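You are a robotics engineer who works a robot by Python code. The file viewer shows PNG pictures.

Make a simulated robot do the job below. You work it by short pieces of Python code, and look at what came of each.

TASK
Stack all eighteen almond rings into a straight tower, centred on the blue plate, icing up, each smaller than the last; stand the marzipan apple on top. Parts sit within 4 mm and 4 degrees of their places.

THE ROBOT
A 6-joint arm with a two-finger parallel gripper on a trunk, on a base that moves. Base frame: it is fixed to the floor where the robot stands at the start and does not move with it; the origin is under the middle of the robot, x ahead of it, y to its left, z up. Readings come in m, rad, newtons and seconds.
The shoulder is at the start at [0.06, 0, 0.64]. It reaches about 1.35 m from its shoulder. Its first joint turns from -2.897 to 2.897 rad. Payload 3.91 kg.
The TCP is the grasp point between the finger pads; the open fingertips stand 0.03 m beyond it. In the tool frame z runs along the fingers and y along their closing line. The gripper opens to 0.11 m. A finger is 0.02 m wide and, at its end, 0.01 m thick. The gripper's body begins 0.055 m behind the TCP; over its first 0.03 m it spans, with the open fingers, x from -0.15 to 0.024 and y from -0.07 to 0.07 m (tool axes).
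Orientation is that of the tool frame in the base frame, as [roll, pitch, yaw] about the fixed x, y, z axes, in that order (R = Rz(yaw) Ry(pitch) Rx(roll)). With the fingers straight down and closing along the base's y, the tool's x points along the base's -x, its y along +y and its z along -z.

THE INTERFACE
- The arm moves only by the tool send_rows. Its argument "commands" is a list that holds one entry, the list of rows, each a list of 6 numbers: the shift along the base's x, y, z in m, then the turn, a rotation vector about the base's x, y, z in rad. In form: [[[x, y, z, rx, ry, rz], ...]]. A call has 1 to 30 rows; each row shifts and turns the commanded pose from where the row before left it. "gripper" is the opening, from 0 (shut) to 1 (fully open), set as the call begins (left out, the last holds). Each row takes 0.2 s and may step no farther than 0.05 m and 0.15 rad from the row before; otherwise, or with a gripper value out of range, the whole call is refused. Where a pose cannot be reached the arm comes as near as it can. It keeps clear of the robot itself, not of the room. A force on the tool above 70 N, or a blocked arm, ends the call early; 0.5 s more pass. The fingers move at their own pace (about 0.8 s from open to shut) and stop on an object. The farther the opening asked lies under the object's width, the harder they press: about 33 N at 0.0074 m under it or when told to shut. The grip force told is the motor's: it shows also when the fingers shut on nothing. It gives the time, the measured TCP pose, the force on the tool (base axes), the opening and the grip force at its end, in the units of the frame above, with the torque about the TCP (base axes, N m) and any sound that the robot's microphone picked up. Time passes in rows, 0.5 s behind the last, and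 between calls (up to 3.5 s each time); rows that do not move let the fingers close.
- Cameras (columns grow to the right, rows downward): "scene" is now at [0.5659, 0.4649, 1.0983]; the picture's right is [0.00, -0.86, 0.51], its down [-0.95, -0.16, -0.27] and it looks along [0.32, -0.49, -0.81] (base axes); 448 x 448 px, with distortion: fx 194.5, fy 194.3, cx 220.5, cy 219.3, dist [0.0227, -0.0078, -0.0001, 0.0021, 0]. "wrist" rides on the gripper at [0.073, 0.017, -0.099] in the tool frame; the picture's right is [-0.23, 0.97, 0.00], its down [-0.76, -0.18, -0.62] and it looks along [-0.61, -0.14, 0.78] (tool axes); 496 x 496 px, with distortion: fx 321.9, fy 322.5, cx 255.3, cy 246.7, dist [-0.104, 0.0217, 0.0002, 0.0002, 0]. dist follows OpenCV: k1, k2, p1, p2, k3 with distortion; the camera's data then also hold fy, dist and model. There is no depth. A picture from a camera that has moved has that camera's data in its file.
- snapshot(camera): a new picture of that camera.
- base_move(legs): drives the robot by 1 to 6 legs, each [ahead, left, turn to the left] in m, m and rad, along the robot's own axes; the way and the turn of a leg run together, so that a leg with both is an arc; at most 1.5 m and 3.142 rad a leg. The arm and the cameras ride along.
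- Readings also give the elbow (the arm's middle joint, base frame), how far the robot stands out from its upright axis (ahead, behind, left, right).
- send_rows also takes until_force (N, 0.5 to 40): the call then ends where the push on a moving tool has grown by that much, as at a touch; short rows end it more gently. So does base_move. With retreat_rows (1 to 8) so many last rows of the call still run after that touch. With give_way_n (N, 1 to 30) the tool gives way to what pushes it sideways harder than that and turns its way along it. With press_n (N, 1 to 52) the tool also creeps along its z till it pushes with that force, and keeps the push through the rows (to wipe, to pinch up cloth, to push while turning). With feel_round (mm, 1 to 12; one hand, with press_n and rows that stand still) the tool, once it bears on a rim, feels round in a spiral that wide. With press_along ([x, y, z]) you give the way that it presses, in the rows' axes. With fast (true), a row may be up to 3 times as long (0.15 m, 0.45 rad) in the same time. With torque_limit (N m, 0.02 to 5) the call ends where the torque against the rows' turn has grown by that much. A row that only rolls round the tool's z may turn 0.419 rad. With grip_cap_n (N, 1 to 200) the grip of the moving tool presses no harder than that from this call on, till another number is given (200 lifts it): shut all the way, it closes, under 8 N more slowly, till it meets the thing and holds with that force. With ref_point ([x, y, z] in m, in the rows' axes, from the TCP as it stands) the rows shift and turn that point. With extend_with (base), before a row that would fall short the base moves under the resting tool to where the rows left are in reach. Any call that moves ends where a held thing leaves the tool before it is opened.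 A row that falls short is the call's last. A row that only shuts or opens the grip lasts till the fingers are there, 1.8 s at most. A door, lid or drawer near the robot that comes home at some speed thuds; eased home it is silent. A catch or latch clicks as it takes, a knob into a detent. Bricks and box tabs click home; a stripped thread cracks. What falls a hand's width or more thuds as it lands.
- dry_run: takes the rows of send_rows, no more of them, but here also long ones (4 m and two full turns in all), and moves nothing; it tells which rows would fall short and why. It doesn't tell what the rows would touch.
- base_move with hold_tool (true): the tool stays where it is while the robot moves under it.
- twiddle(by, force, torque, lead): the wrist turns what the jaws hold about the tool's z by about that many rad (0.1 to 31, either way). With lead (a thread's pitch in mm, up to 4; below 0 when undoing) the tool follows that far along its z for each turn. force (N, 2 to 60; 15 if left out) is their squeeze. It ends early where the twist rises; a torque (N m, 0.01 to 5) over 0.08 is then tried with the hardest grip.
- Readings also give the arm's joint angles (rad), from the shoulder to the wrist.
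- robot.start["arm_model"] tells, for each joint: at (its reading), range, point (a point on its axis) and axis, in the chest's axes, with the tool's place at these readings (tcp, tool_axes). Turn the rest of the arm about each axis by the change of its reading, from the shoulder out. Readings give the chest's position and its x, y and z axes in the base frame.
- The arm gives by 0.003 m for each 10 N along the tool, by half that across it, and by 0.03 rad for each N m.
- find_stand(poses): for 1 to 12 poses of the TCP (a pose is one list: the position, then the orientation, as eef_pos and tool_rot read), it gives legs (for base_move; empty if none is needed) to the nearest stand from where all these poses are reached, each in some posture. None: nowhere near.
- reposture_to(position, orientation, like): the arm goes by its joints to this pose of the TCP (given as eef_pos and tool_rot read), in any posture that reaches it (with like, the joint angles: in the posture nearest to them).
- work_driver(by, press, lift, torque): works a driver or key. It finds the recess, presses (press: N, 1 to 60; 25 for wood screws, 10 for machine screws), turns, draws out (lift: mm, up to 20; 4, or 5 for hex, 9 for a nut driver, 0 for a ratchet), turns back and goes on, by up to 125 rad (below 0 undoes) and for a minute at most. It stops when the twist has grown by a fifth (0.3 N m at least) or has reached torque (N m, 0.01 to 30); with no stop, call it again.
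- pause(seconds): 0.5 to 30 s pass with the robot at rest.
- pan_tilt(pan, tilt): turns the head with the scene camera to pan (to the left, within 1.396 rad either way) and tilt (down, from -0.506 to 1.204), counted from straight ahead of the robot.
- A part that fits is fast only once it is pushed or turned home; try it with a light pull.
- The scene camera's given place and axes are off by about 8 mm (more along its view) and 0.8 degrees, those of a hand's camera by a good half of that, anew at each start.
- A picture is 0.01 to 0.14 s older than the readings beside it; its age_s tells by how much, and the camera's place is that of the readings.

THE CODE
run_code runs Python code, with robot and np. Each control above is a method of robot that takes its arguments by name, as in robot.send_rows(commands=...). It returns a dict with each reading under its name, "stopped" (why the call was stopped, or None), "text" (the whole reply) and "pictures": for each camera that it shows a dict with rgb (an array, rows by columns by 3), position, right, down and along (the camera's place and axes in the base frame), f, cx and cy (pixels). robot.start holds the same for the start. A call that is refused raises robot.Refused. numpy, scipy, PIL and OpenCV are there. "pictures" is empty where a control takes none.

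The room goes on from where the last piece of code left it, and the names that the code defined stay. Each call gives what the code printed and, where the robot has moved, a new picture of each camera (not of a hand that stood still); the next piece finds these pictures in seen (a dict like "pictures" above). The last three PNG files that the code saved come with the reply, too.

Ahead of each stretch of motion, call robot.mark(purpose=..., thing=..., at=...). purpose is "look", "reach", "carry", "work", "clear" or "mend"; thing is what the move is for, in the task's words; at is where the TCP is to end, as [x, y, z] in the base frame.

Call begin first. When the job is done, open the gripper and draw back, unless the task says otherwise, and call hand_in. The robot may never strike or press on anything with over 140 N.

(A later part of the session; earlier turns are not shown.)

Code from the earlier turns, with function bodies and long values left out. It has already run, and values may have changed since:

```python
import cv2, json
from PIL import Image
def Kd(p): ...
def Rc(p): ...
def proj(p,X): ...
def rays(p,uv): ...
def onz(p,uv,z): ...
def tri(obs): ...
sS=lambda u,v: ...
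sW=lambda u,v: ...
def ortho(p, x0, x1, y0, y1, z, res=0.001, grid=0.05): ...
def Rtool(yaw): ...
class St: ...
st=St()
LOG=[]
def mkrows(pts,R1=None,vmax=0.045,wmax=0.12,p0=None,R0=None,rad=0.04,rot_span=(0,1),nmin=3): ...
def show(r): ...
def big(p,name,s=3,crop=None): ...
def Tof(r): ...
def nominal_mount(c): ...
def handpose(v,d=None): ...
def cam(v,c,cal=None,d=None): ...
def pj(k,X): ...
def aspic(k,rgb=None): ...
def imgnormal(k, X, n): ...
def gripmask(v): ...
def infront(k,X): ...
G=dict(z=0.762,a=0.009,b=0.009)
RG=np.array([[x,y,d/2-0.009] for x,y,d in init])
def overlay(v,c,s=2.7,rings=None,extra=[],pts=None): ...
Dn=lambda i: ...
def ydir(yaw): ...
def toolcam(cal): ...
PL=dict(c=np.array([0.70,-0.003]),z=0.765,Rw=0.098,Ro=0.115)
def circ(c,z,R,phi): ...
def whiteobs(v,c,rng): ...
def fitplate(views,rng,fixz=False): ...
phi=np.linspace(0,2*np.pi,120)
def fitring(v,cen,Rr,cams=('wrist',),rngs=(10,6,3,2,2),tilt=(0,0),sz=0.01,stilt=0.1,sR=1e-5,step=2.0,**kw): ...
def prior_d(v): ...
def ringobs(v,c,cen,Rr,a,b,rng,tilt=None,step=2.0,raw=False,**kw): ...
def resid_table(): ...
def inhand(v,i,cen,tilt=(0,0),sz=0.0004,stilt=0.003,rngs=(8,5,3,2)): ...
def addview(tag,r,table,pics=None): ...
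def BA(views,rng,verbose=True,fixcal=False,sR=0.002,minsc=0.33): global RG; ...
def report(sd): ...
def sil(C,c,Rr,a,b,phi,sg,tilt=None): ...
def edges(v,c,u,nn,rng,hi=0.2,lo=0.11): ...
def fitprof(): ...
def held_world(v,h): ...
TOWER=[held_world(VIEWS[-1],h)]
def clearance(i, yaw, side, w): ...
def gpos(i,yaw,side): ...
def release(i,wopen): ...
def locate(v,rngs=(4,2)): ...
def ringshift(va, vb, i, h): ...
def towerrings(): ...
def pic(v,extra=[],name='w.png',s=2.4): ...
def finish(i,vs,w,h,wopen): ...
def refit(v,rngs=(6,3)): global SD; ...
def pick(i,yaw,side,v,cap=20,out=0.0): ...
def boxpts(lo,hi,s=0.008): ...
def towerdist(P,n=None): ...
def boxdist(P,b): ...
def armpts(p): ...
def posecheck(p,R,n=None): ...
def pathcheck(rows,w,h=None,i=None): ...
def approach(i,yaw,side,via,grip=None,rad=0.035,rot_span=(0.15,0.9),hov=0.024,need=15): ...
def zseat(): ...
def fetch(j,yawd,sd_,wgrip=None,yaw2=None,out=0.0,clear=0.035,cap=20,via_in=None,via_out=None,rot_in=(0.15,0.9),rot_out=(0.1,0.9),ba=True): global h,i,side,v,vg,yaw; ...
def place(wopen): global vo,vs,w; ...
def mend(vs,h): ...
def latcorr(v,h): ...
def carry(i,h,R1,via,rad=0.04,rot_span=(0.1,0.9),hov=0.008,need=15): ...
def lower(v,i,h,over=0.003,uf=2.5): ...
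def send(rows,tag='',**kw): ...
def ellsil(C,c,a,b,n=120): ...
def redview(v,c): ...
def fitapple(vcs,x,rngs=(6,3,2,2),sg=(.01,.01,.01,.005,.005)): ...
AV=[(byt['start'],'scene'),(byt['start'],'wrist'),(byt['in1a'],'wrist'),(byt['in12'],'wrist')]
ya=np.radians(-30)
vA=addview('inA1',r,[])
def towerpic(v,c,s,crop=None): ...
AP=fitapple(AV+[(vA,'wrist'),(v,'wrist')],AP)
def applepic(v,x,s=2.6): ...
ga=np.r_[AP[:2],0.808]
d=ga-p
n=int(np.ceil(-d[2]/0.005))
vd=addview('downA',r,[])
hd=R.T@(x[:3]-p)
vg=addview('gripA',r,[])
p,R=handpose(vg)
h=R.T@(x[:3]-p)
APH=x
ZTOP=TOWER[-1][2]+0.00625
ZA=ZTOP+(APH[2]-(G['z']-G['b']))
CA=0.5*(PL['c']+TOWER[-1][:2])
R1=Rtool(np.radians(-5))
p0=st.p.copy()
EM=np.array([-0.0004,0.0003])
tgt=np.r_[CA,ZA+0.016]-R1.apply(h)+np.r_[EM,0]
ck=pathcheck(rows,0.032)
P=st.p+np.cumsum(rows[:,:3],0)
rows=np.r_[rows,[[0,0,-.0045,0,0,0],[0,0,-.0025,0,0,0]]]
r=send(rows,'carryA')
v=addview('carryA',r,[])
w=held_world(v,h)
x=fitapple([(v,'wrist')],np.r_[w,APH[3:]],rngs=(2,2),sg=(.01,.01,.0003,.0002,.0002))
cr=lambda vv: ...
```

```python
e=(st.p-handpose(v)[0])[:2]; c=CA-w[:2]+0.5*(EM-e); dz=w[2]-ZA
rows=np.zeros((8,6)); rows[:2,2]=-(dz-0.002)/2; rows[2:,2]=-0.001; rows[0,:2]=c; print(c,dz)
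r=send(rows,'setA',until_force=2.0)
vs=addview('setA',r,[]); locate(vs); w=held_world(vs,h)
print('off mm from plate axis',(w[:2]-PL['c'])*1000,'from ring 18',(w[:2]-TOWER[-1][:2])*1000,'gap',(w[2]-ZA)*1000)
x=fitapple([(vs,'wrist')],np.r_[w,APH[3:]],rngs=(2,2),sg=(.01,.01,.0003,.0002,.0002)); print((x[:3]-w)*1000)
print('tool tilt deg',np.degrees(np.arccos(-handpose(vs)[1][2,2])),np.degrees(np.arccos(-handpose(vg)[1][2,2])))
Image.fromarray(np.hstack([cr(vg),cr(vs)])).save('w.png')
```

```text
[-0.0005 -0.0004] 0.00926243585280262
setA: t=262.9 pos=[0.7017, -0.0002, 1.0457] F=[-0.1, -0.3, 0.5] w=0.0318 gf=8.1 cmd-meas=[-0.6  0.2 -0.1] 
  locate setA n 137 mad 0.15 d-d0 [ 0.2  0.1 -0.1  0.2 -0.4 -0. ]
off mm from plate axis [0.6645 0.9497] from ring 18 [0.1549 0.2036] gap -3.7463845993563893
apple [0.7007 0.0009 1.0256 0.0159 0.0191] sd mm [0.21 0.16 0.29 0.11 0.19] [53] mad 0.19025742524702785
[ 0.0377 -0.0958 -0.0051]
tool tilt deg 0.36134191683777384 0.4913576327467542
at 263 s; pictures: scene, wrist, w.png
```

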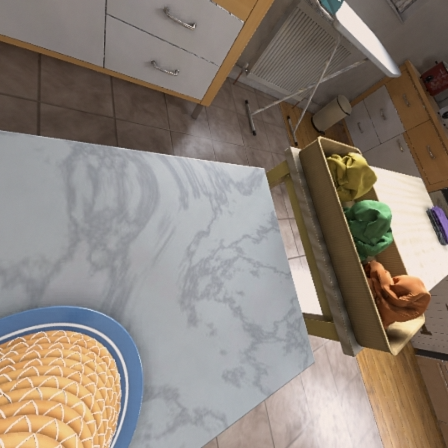

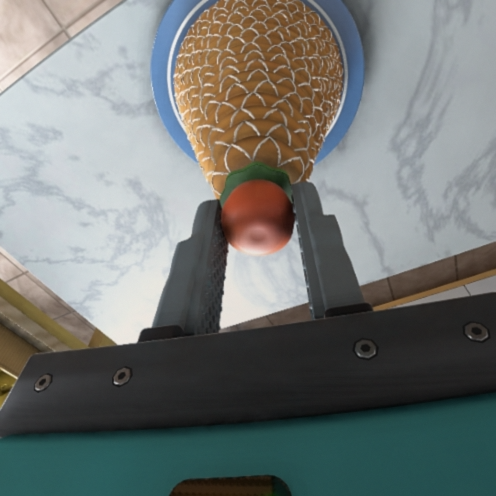

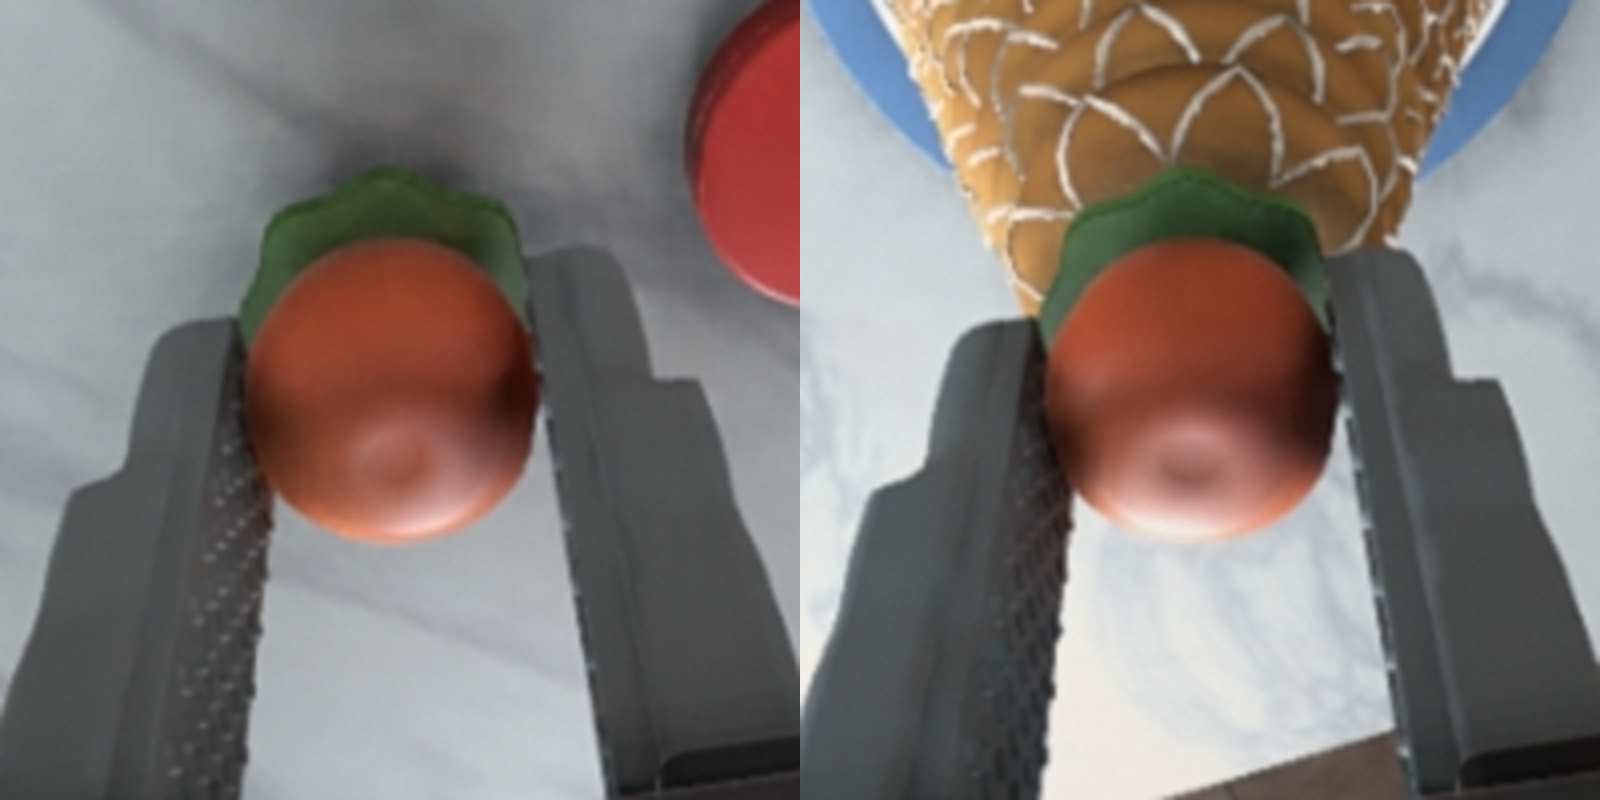

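```python
rows=np.zeros((8,6)); rows[:,2]=-0.001
r=send(rows,'setA2',until_force=2.0)
vs=addview('setA2',r,[]); locate(vs); w=held_world(vs,h)
print('off mm from plate axis',(w[:2]-PL['c'])*1000,'from ring 18',(w[:2]-TOWER[-1][:2])*1000,'gap',(w[2]-ZA)*1000)
x=fitapple([(vs,'wrist')],np.r_[w,APH[3:]],rngs=(2,2),sg=(.01,.01,.0003,.0002,.0002)); print((x[:3]-w)*1000)
# height of the leaf rim: side tips seen from the in12 and downA pictures
k=aspic(cam(vd,'wrist')); 
for zz in (0.763,0.765,0.767,0.769):
    P=onz(k,[((600+440)/4-.5,(500+143)/4-.5),((600+286)/4-.5,(500+298)/4-.5),((600+598)/4-.5,(500+292)/4-.5)],zz); print(zz,np.round(1000*np.linalg.norm(P[:,:2]-AP[:2],axis=1),1))
Image.fromarray(np.hstack([cr(vg),cr(vs)])).save('w.png')
```

```text
setA2: t=265.2 pos=[0.7017, -0.0001, 1.0388] F=[0.0, -0.1, 0.7] w=0.0318 gf=8.3 cmd-meas=[-0.6  0.1  0. ] stopped in row 8: the force on the tool changed by as much as was aske
  locate setA2 n 136 mad 0.16 d-d0 [-0.1 -0.   0.  -0.   0.1 -0. ]
off mm from plate axis [-0.2628  0.4678] from ring 18 [-0.7724 -0.2783] gap -10.921068198811001
apple [0.6998 0.0004 1.0185 0.0159 0.0191] sd mm [0.21 0.16 0.29 0.11 0.19] [52] mad 0.18191451431261663
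[ 0.0514 -0.1151 -0.0092]
0.763 [16.1 20.  21.2]
0.765 [17.  19.5 20.7]
0.767 [17.8 19.1 20.3]
0.769 [18.7 18.7 19.9]
at 265 s; pictures: scene, wrist, w.png
```

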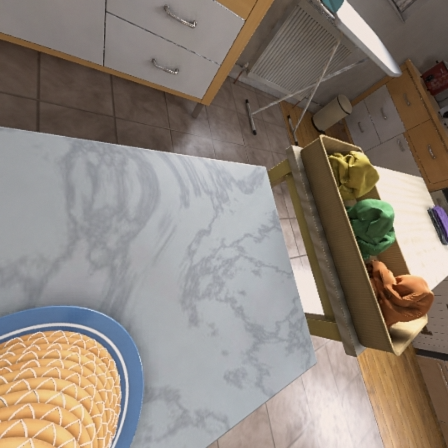

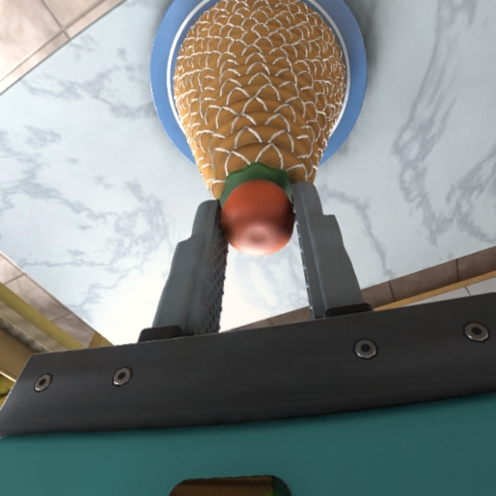

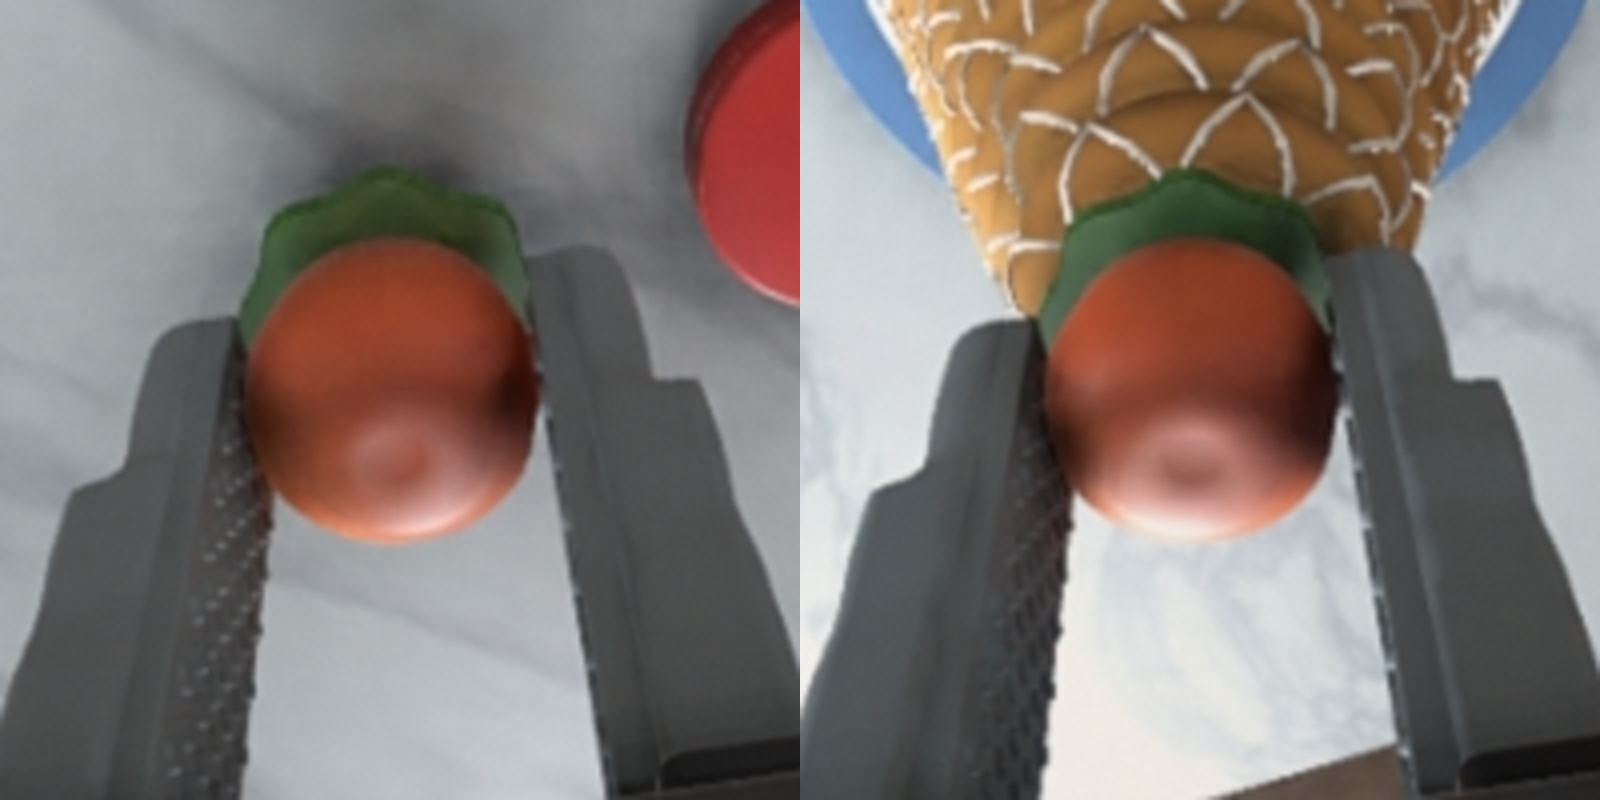

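```python
robot.mark(purpose='clear',thing='marzipan apple',at=[0.50,0.04,1.16])
r=send([[0]*6],'openA',gripper=0.06/0.11)
vo=addview('openA',r,[]); locate(vo)
x=fitapple([(vo,'wrist')],np.r_[w,APH[3:]],rngs=(4,2,2),sg=(.01,.01,.0003,.0002,.0002)); print('moved mm',(x[:3]-w)*1000,'off axis',(x[:2]-PL['c'])*1000)
Image.fromarray(np.hstack([cr(vs),cr(vo)])).save('w.png')
if np.linalg.norm(x[:3]-w)<0.0012:
    p0=st.p.copy(); rows=mkrows([p0+[0,0,0.085],[0.50,0.04,1.16]],rad=0.035,vmax=0.04)
    r=send(rows,'away',gripper=1.0)
    vf=addview('away',r,[]); locate(vf)
    Image.fromarray(towerpic(vf,'scene',5)).save('t1.png'); Image.fromarray(towerpic(vf,'wrist',5)).save('t2.png')
```

```text
openA: t=266.0 pos=[0.7018, 0.0, 1.0386] F=[0.3, 0.3, -0.3] w=0.0597 gf=0.0 cmd-meas=[-0.7  0.   0.2] 
  locate openA n 141 mad 0.16 d-d0 [-0.2 -0.  -0.  -0.1  0.2 -0. ]
apple [0.6998 0.0002 1.0185 0.0159 0.0192] sd mm [0.21 0.1  0.29 0.08 0.18] [91] mad 0.3305832346981421
moved mm [ 0.0498 -0.393   0.0274] off axis [-0.2129  0.0748]
away: t=268.6 pos=[0.5, 0.0392, 1.1607] F=[0.2, 0.1, -0.2] w=0.1101 gf=0.1 cmd-meas=[ 0.   0.8 -0.7] 
  locate away n 171 mad 0.17 d-d0 [ 0.1  0.   0.3  0.  -0.4  0.1]
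at 269 s; pictures: scene, wrist, w.png, t1.png, t2.png
```

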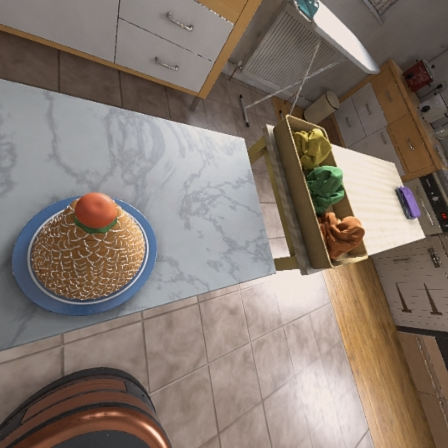

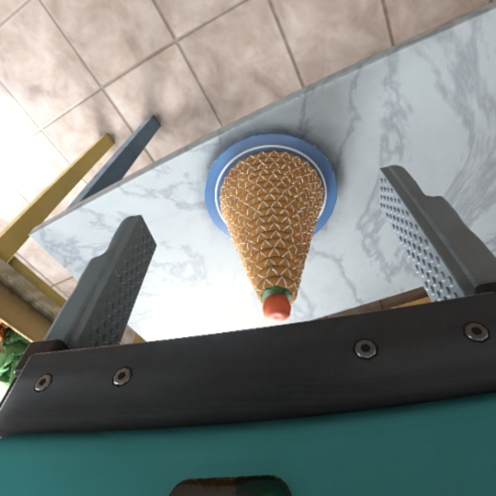

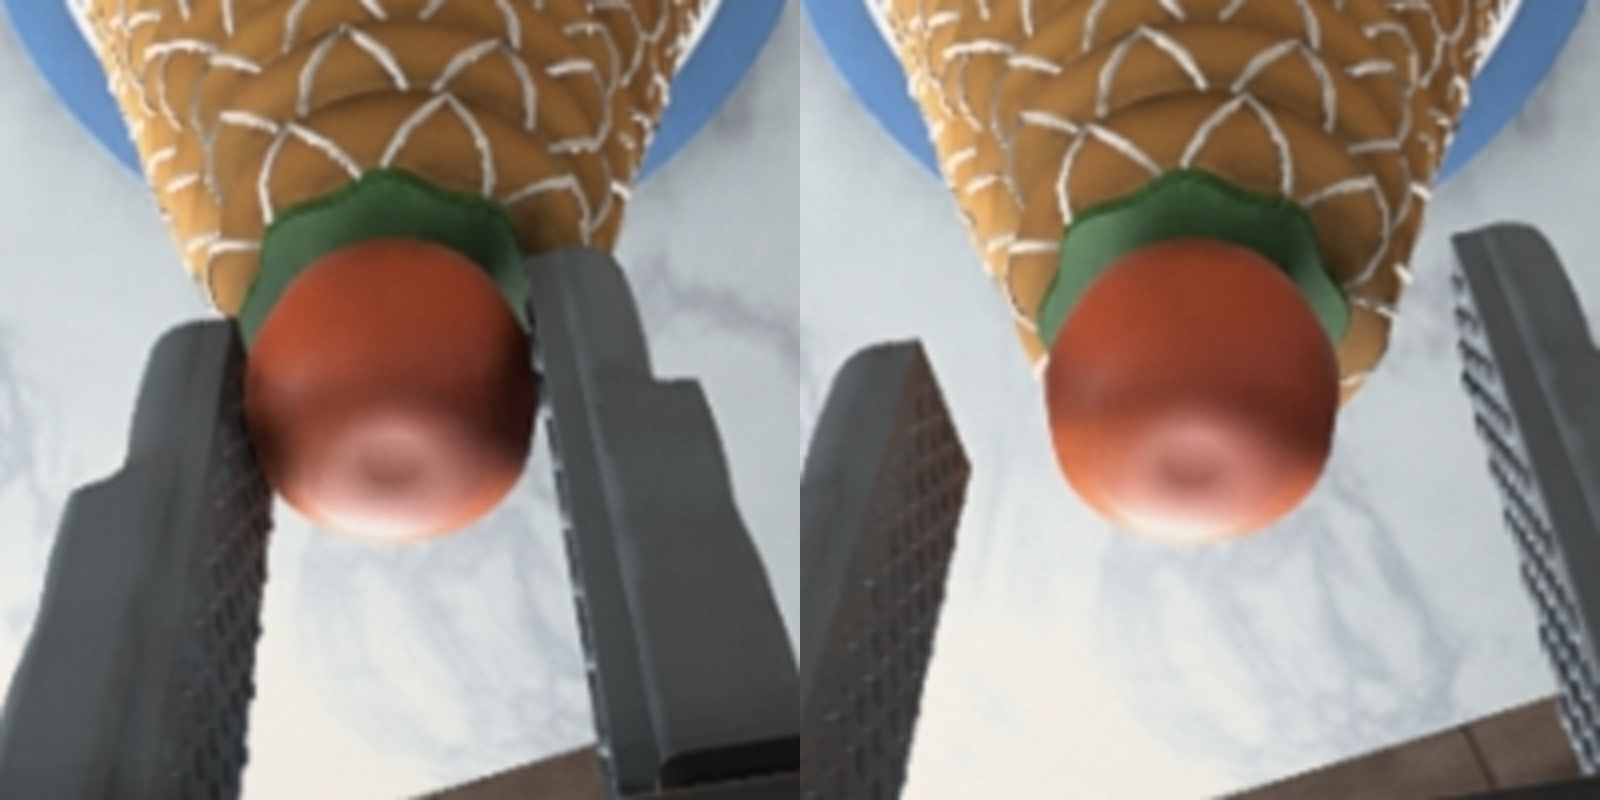

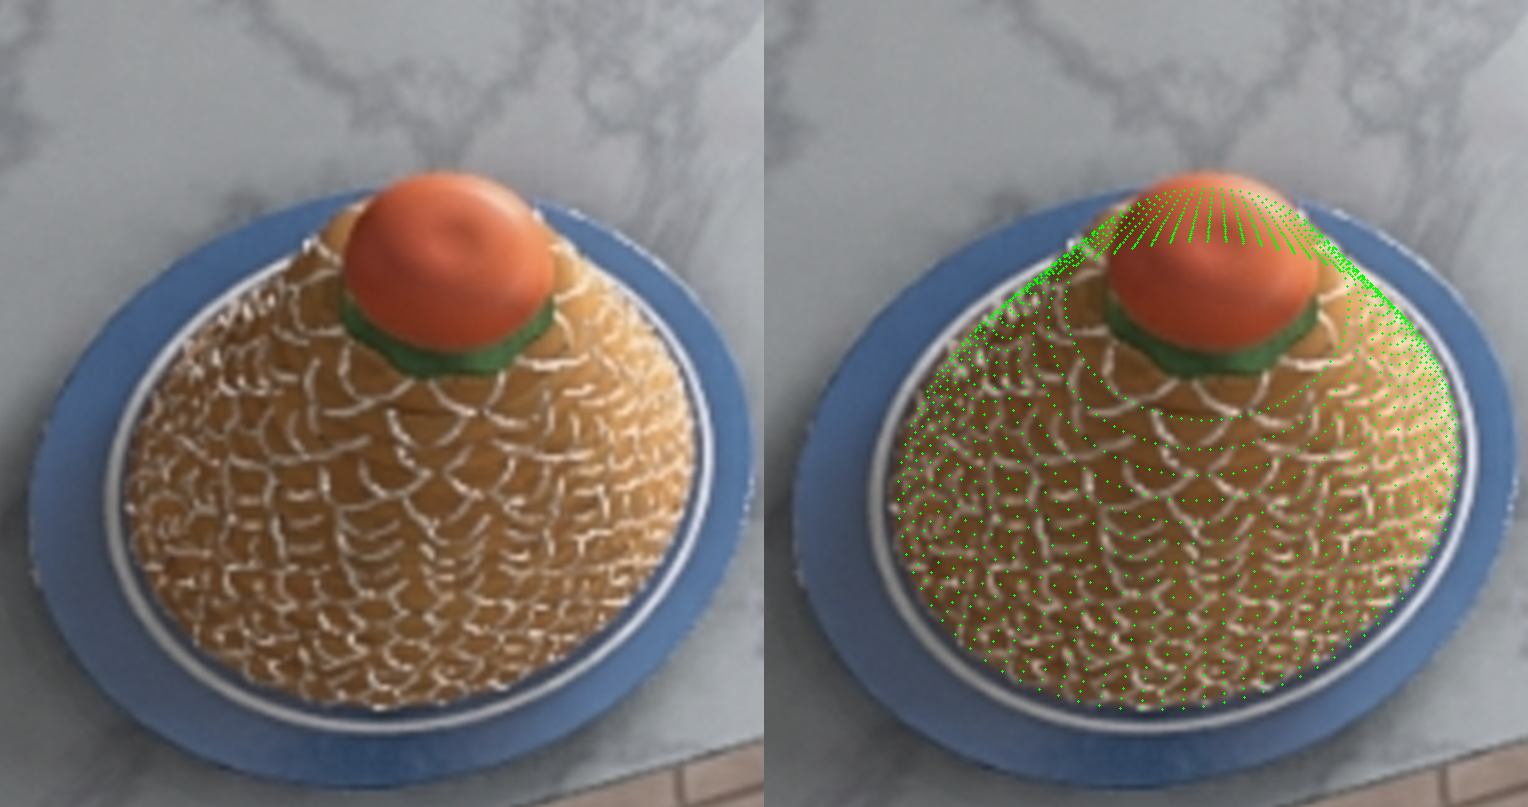

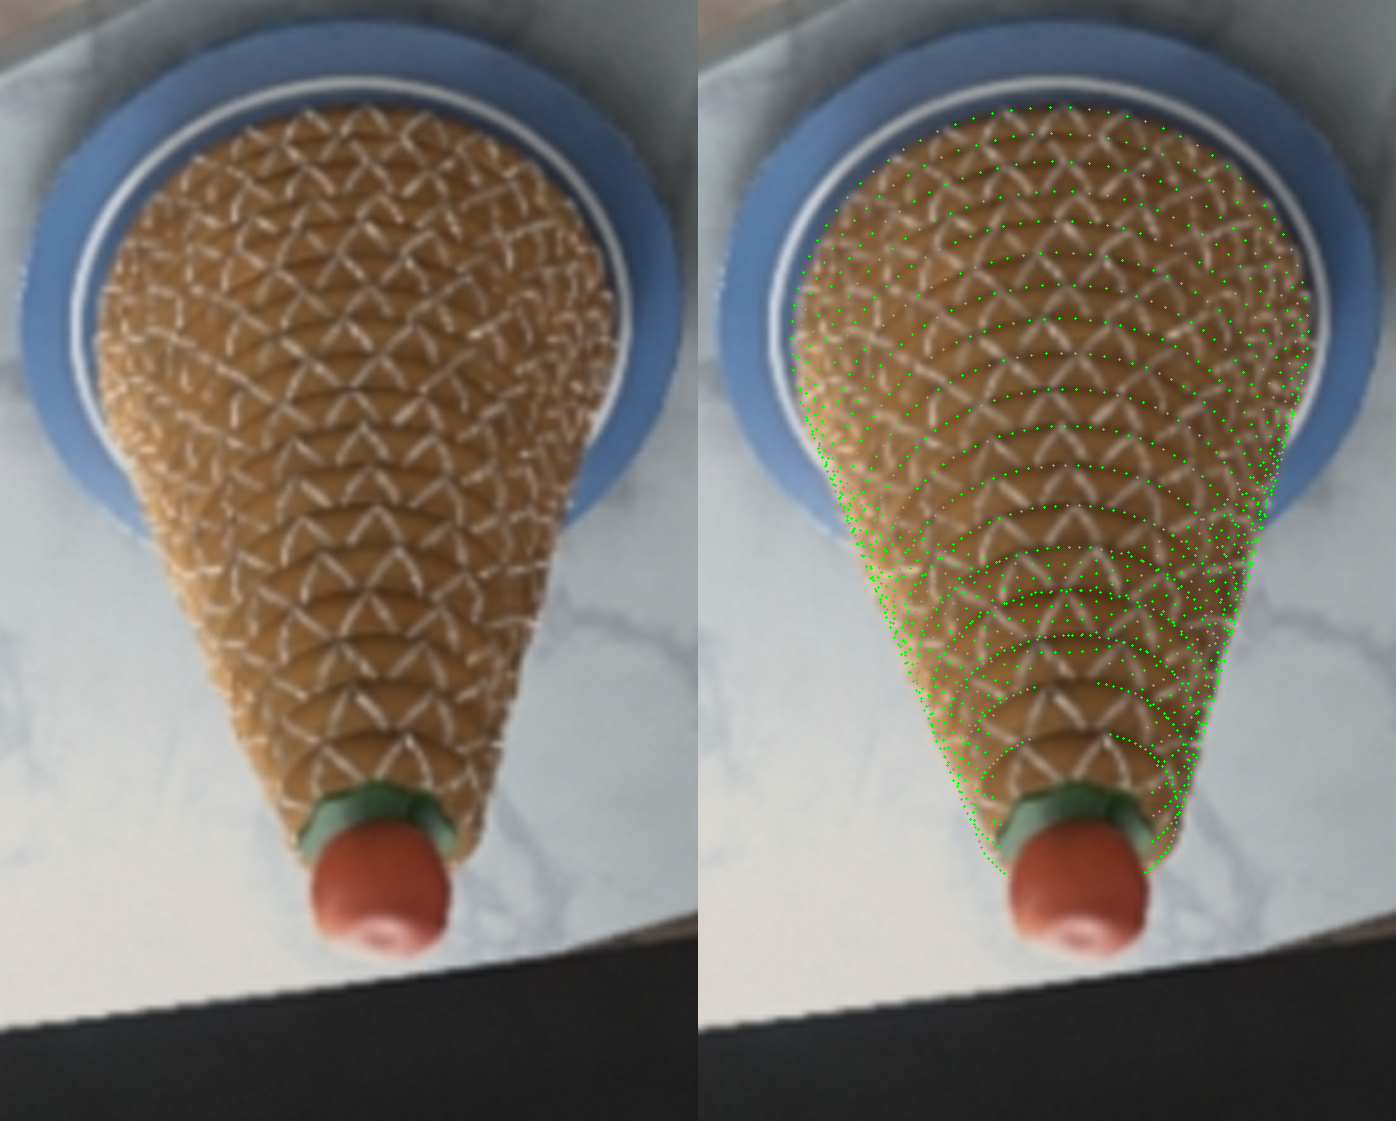

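```python
x=fitapple([(vf,'wrist'),(vf,'scene')],np.r_[w,APH[3:]],rngs=(3,2,2),sg=(.01,.01,.003,.0005,.001)); print('apple off axis mm',(x[:2]-PL['c'])*1000)
xr,sd,n,m=fitring(vf,TOWER[0],RG[0,2],cams=('wrist','scene'),rngs=(2,2),sz=0.0004,stilt=0.003); print('ring 1 off',(xr[:2]-PL['c'])*1000,n)
print(np.c_[np.arange(1,19),np.round(2000*(RG[:,2]+G['a']),1),np.round((np.array(TOWER)[:,:2]-PL['c'])*1000,1),np.round(np.array(TOWER)[:,2],4)])
print(max(np.linalg.norm(rr['force']) for t,rr in LOG), [t for t,rr in LOG if any(s in rr['text'] for s in ('thud','crack','sound'))])
```

```text
apple [0.7    0.     1.0204 0.016  0.0191] sd mm [0.33 0.14 0.71 0.14 0.72] [77, 82] mad 0.21153982652139564
apple off axis mm [-0.0292 -0.0698]
ring 1 off [0.3534 1.3349] 95
[[  1.     176.4      1.1      1.1      0.7819]
 [  2.     169.2      0.8     -0.7      0.7939]
 [  3.     161.9      0.7      0.3      0.8061]
 [  4.     154.1      0.8      0.4      0.8197]
 [  5.     147.1      0.      -0.6      0.8315]
 [  6.     139.1      0.6      0.3      0.8444]
 [  7.     131.9      0.2     -0.5      0.8569]
 [  8.     124.3     -0.3     -0.5      0.8693]
 [  9.     117.      -0.6     -1.2      0.8817]
 [ 10.     109.3     -0.4     -0.4      0.8945]
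 [ 11.     102.      -0.4      0.7      0.9072]
 [ 12.      94.2     -0.5      0.       0.9195]
 [ 13.      86.6     -0.5     -0.6      0.9321]
 [ 14.      79.2     -0.3      0.2      0.9441]
 [ 15.      71.8      0.4     -0.4      0.9573]
 [ 16.      64.       0.3      0.3      0.9699]
 [ 17.      56.5      0.2      0.9      0.9816]
 [ 18.      48.7      0.5      0.7      0.995 ]]
6.1220911460055865 []
at 269 s; pictures: none, as the robot has not moved
```

Request:
hand_in()

```text
Handed in.
```

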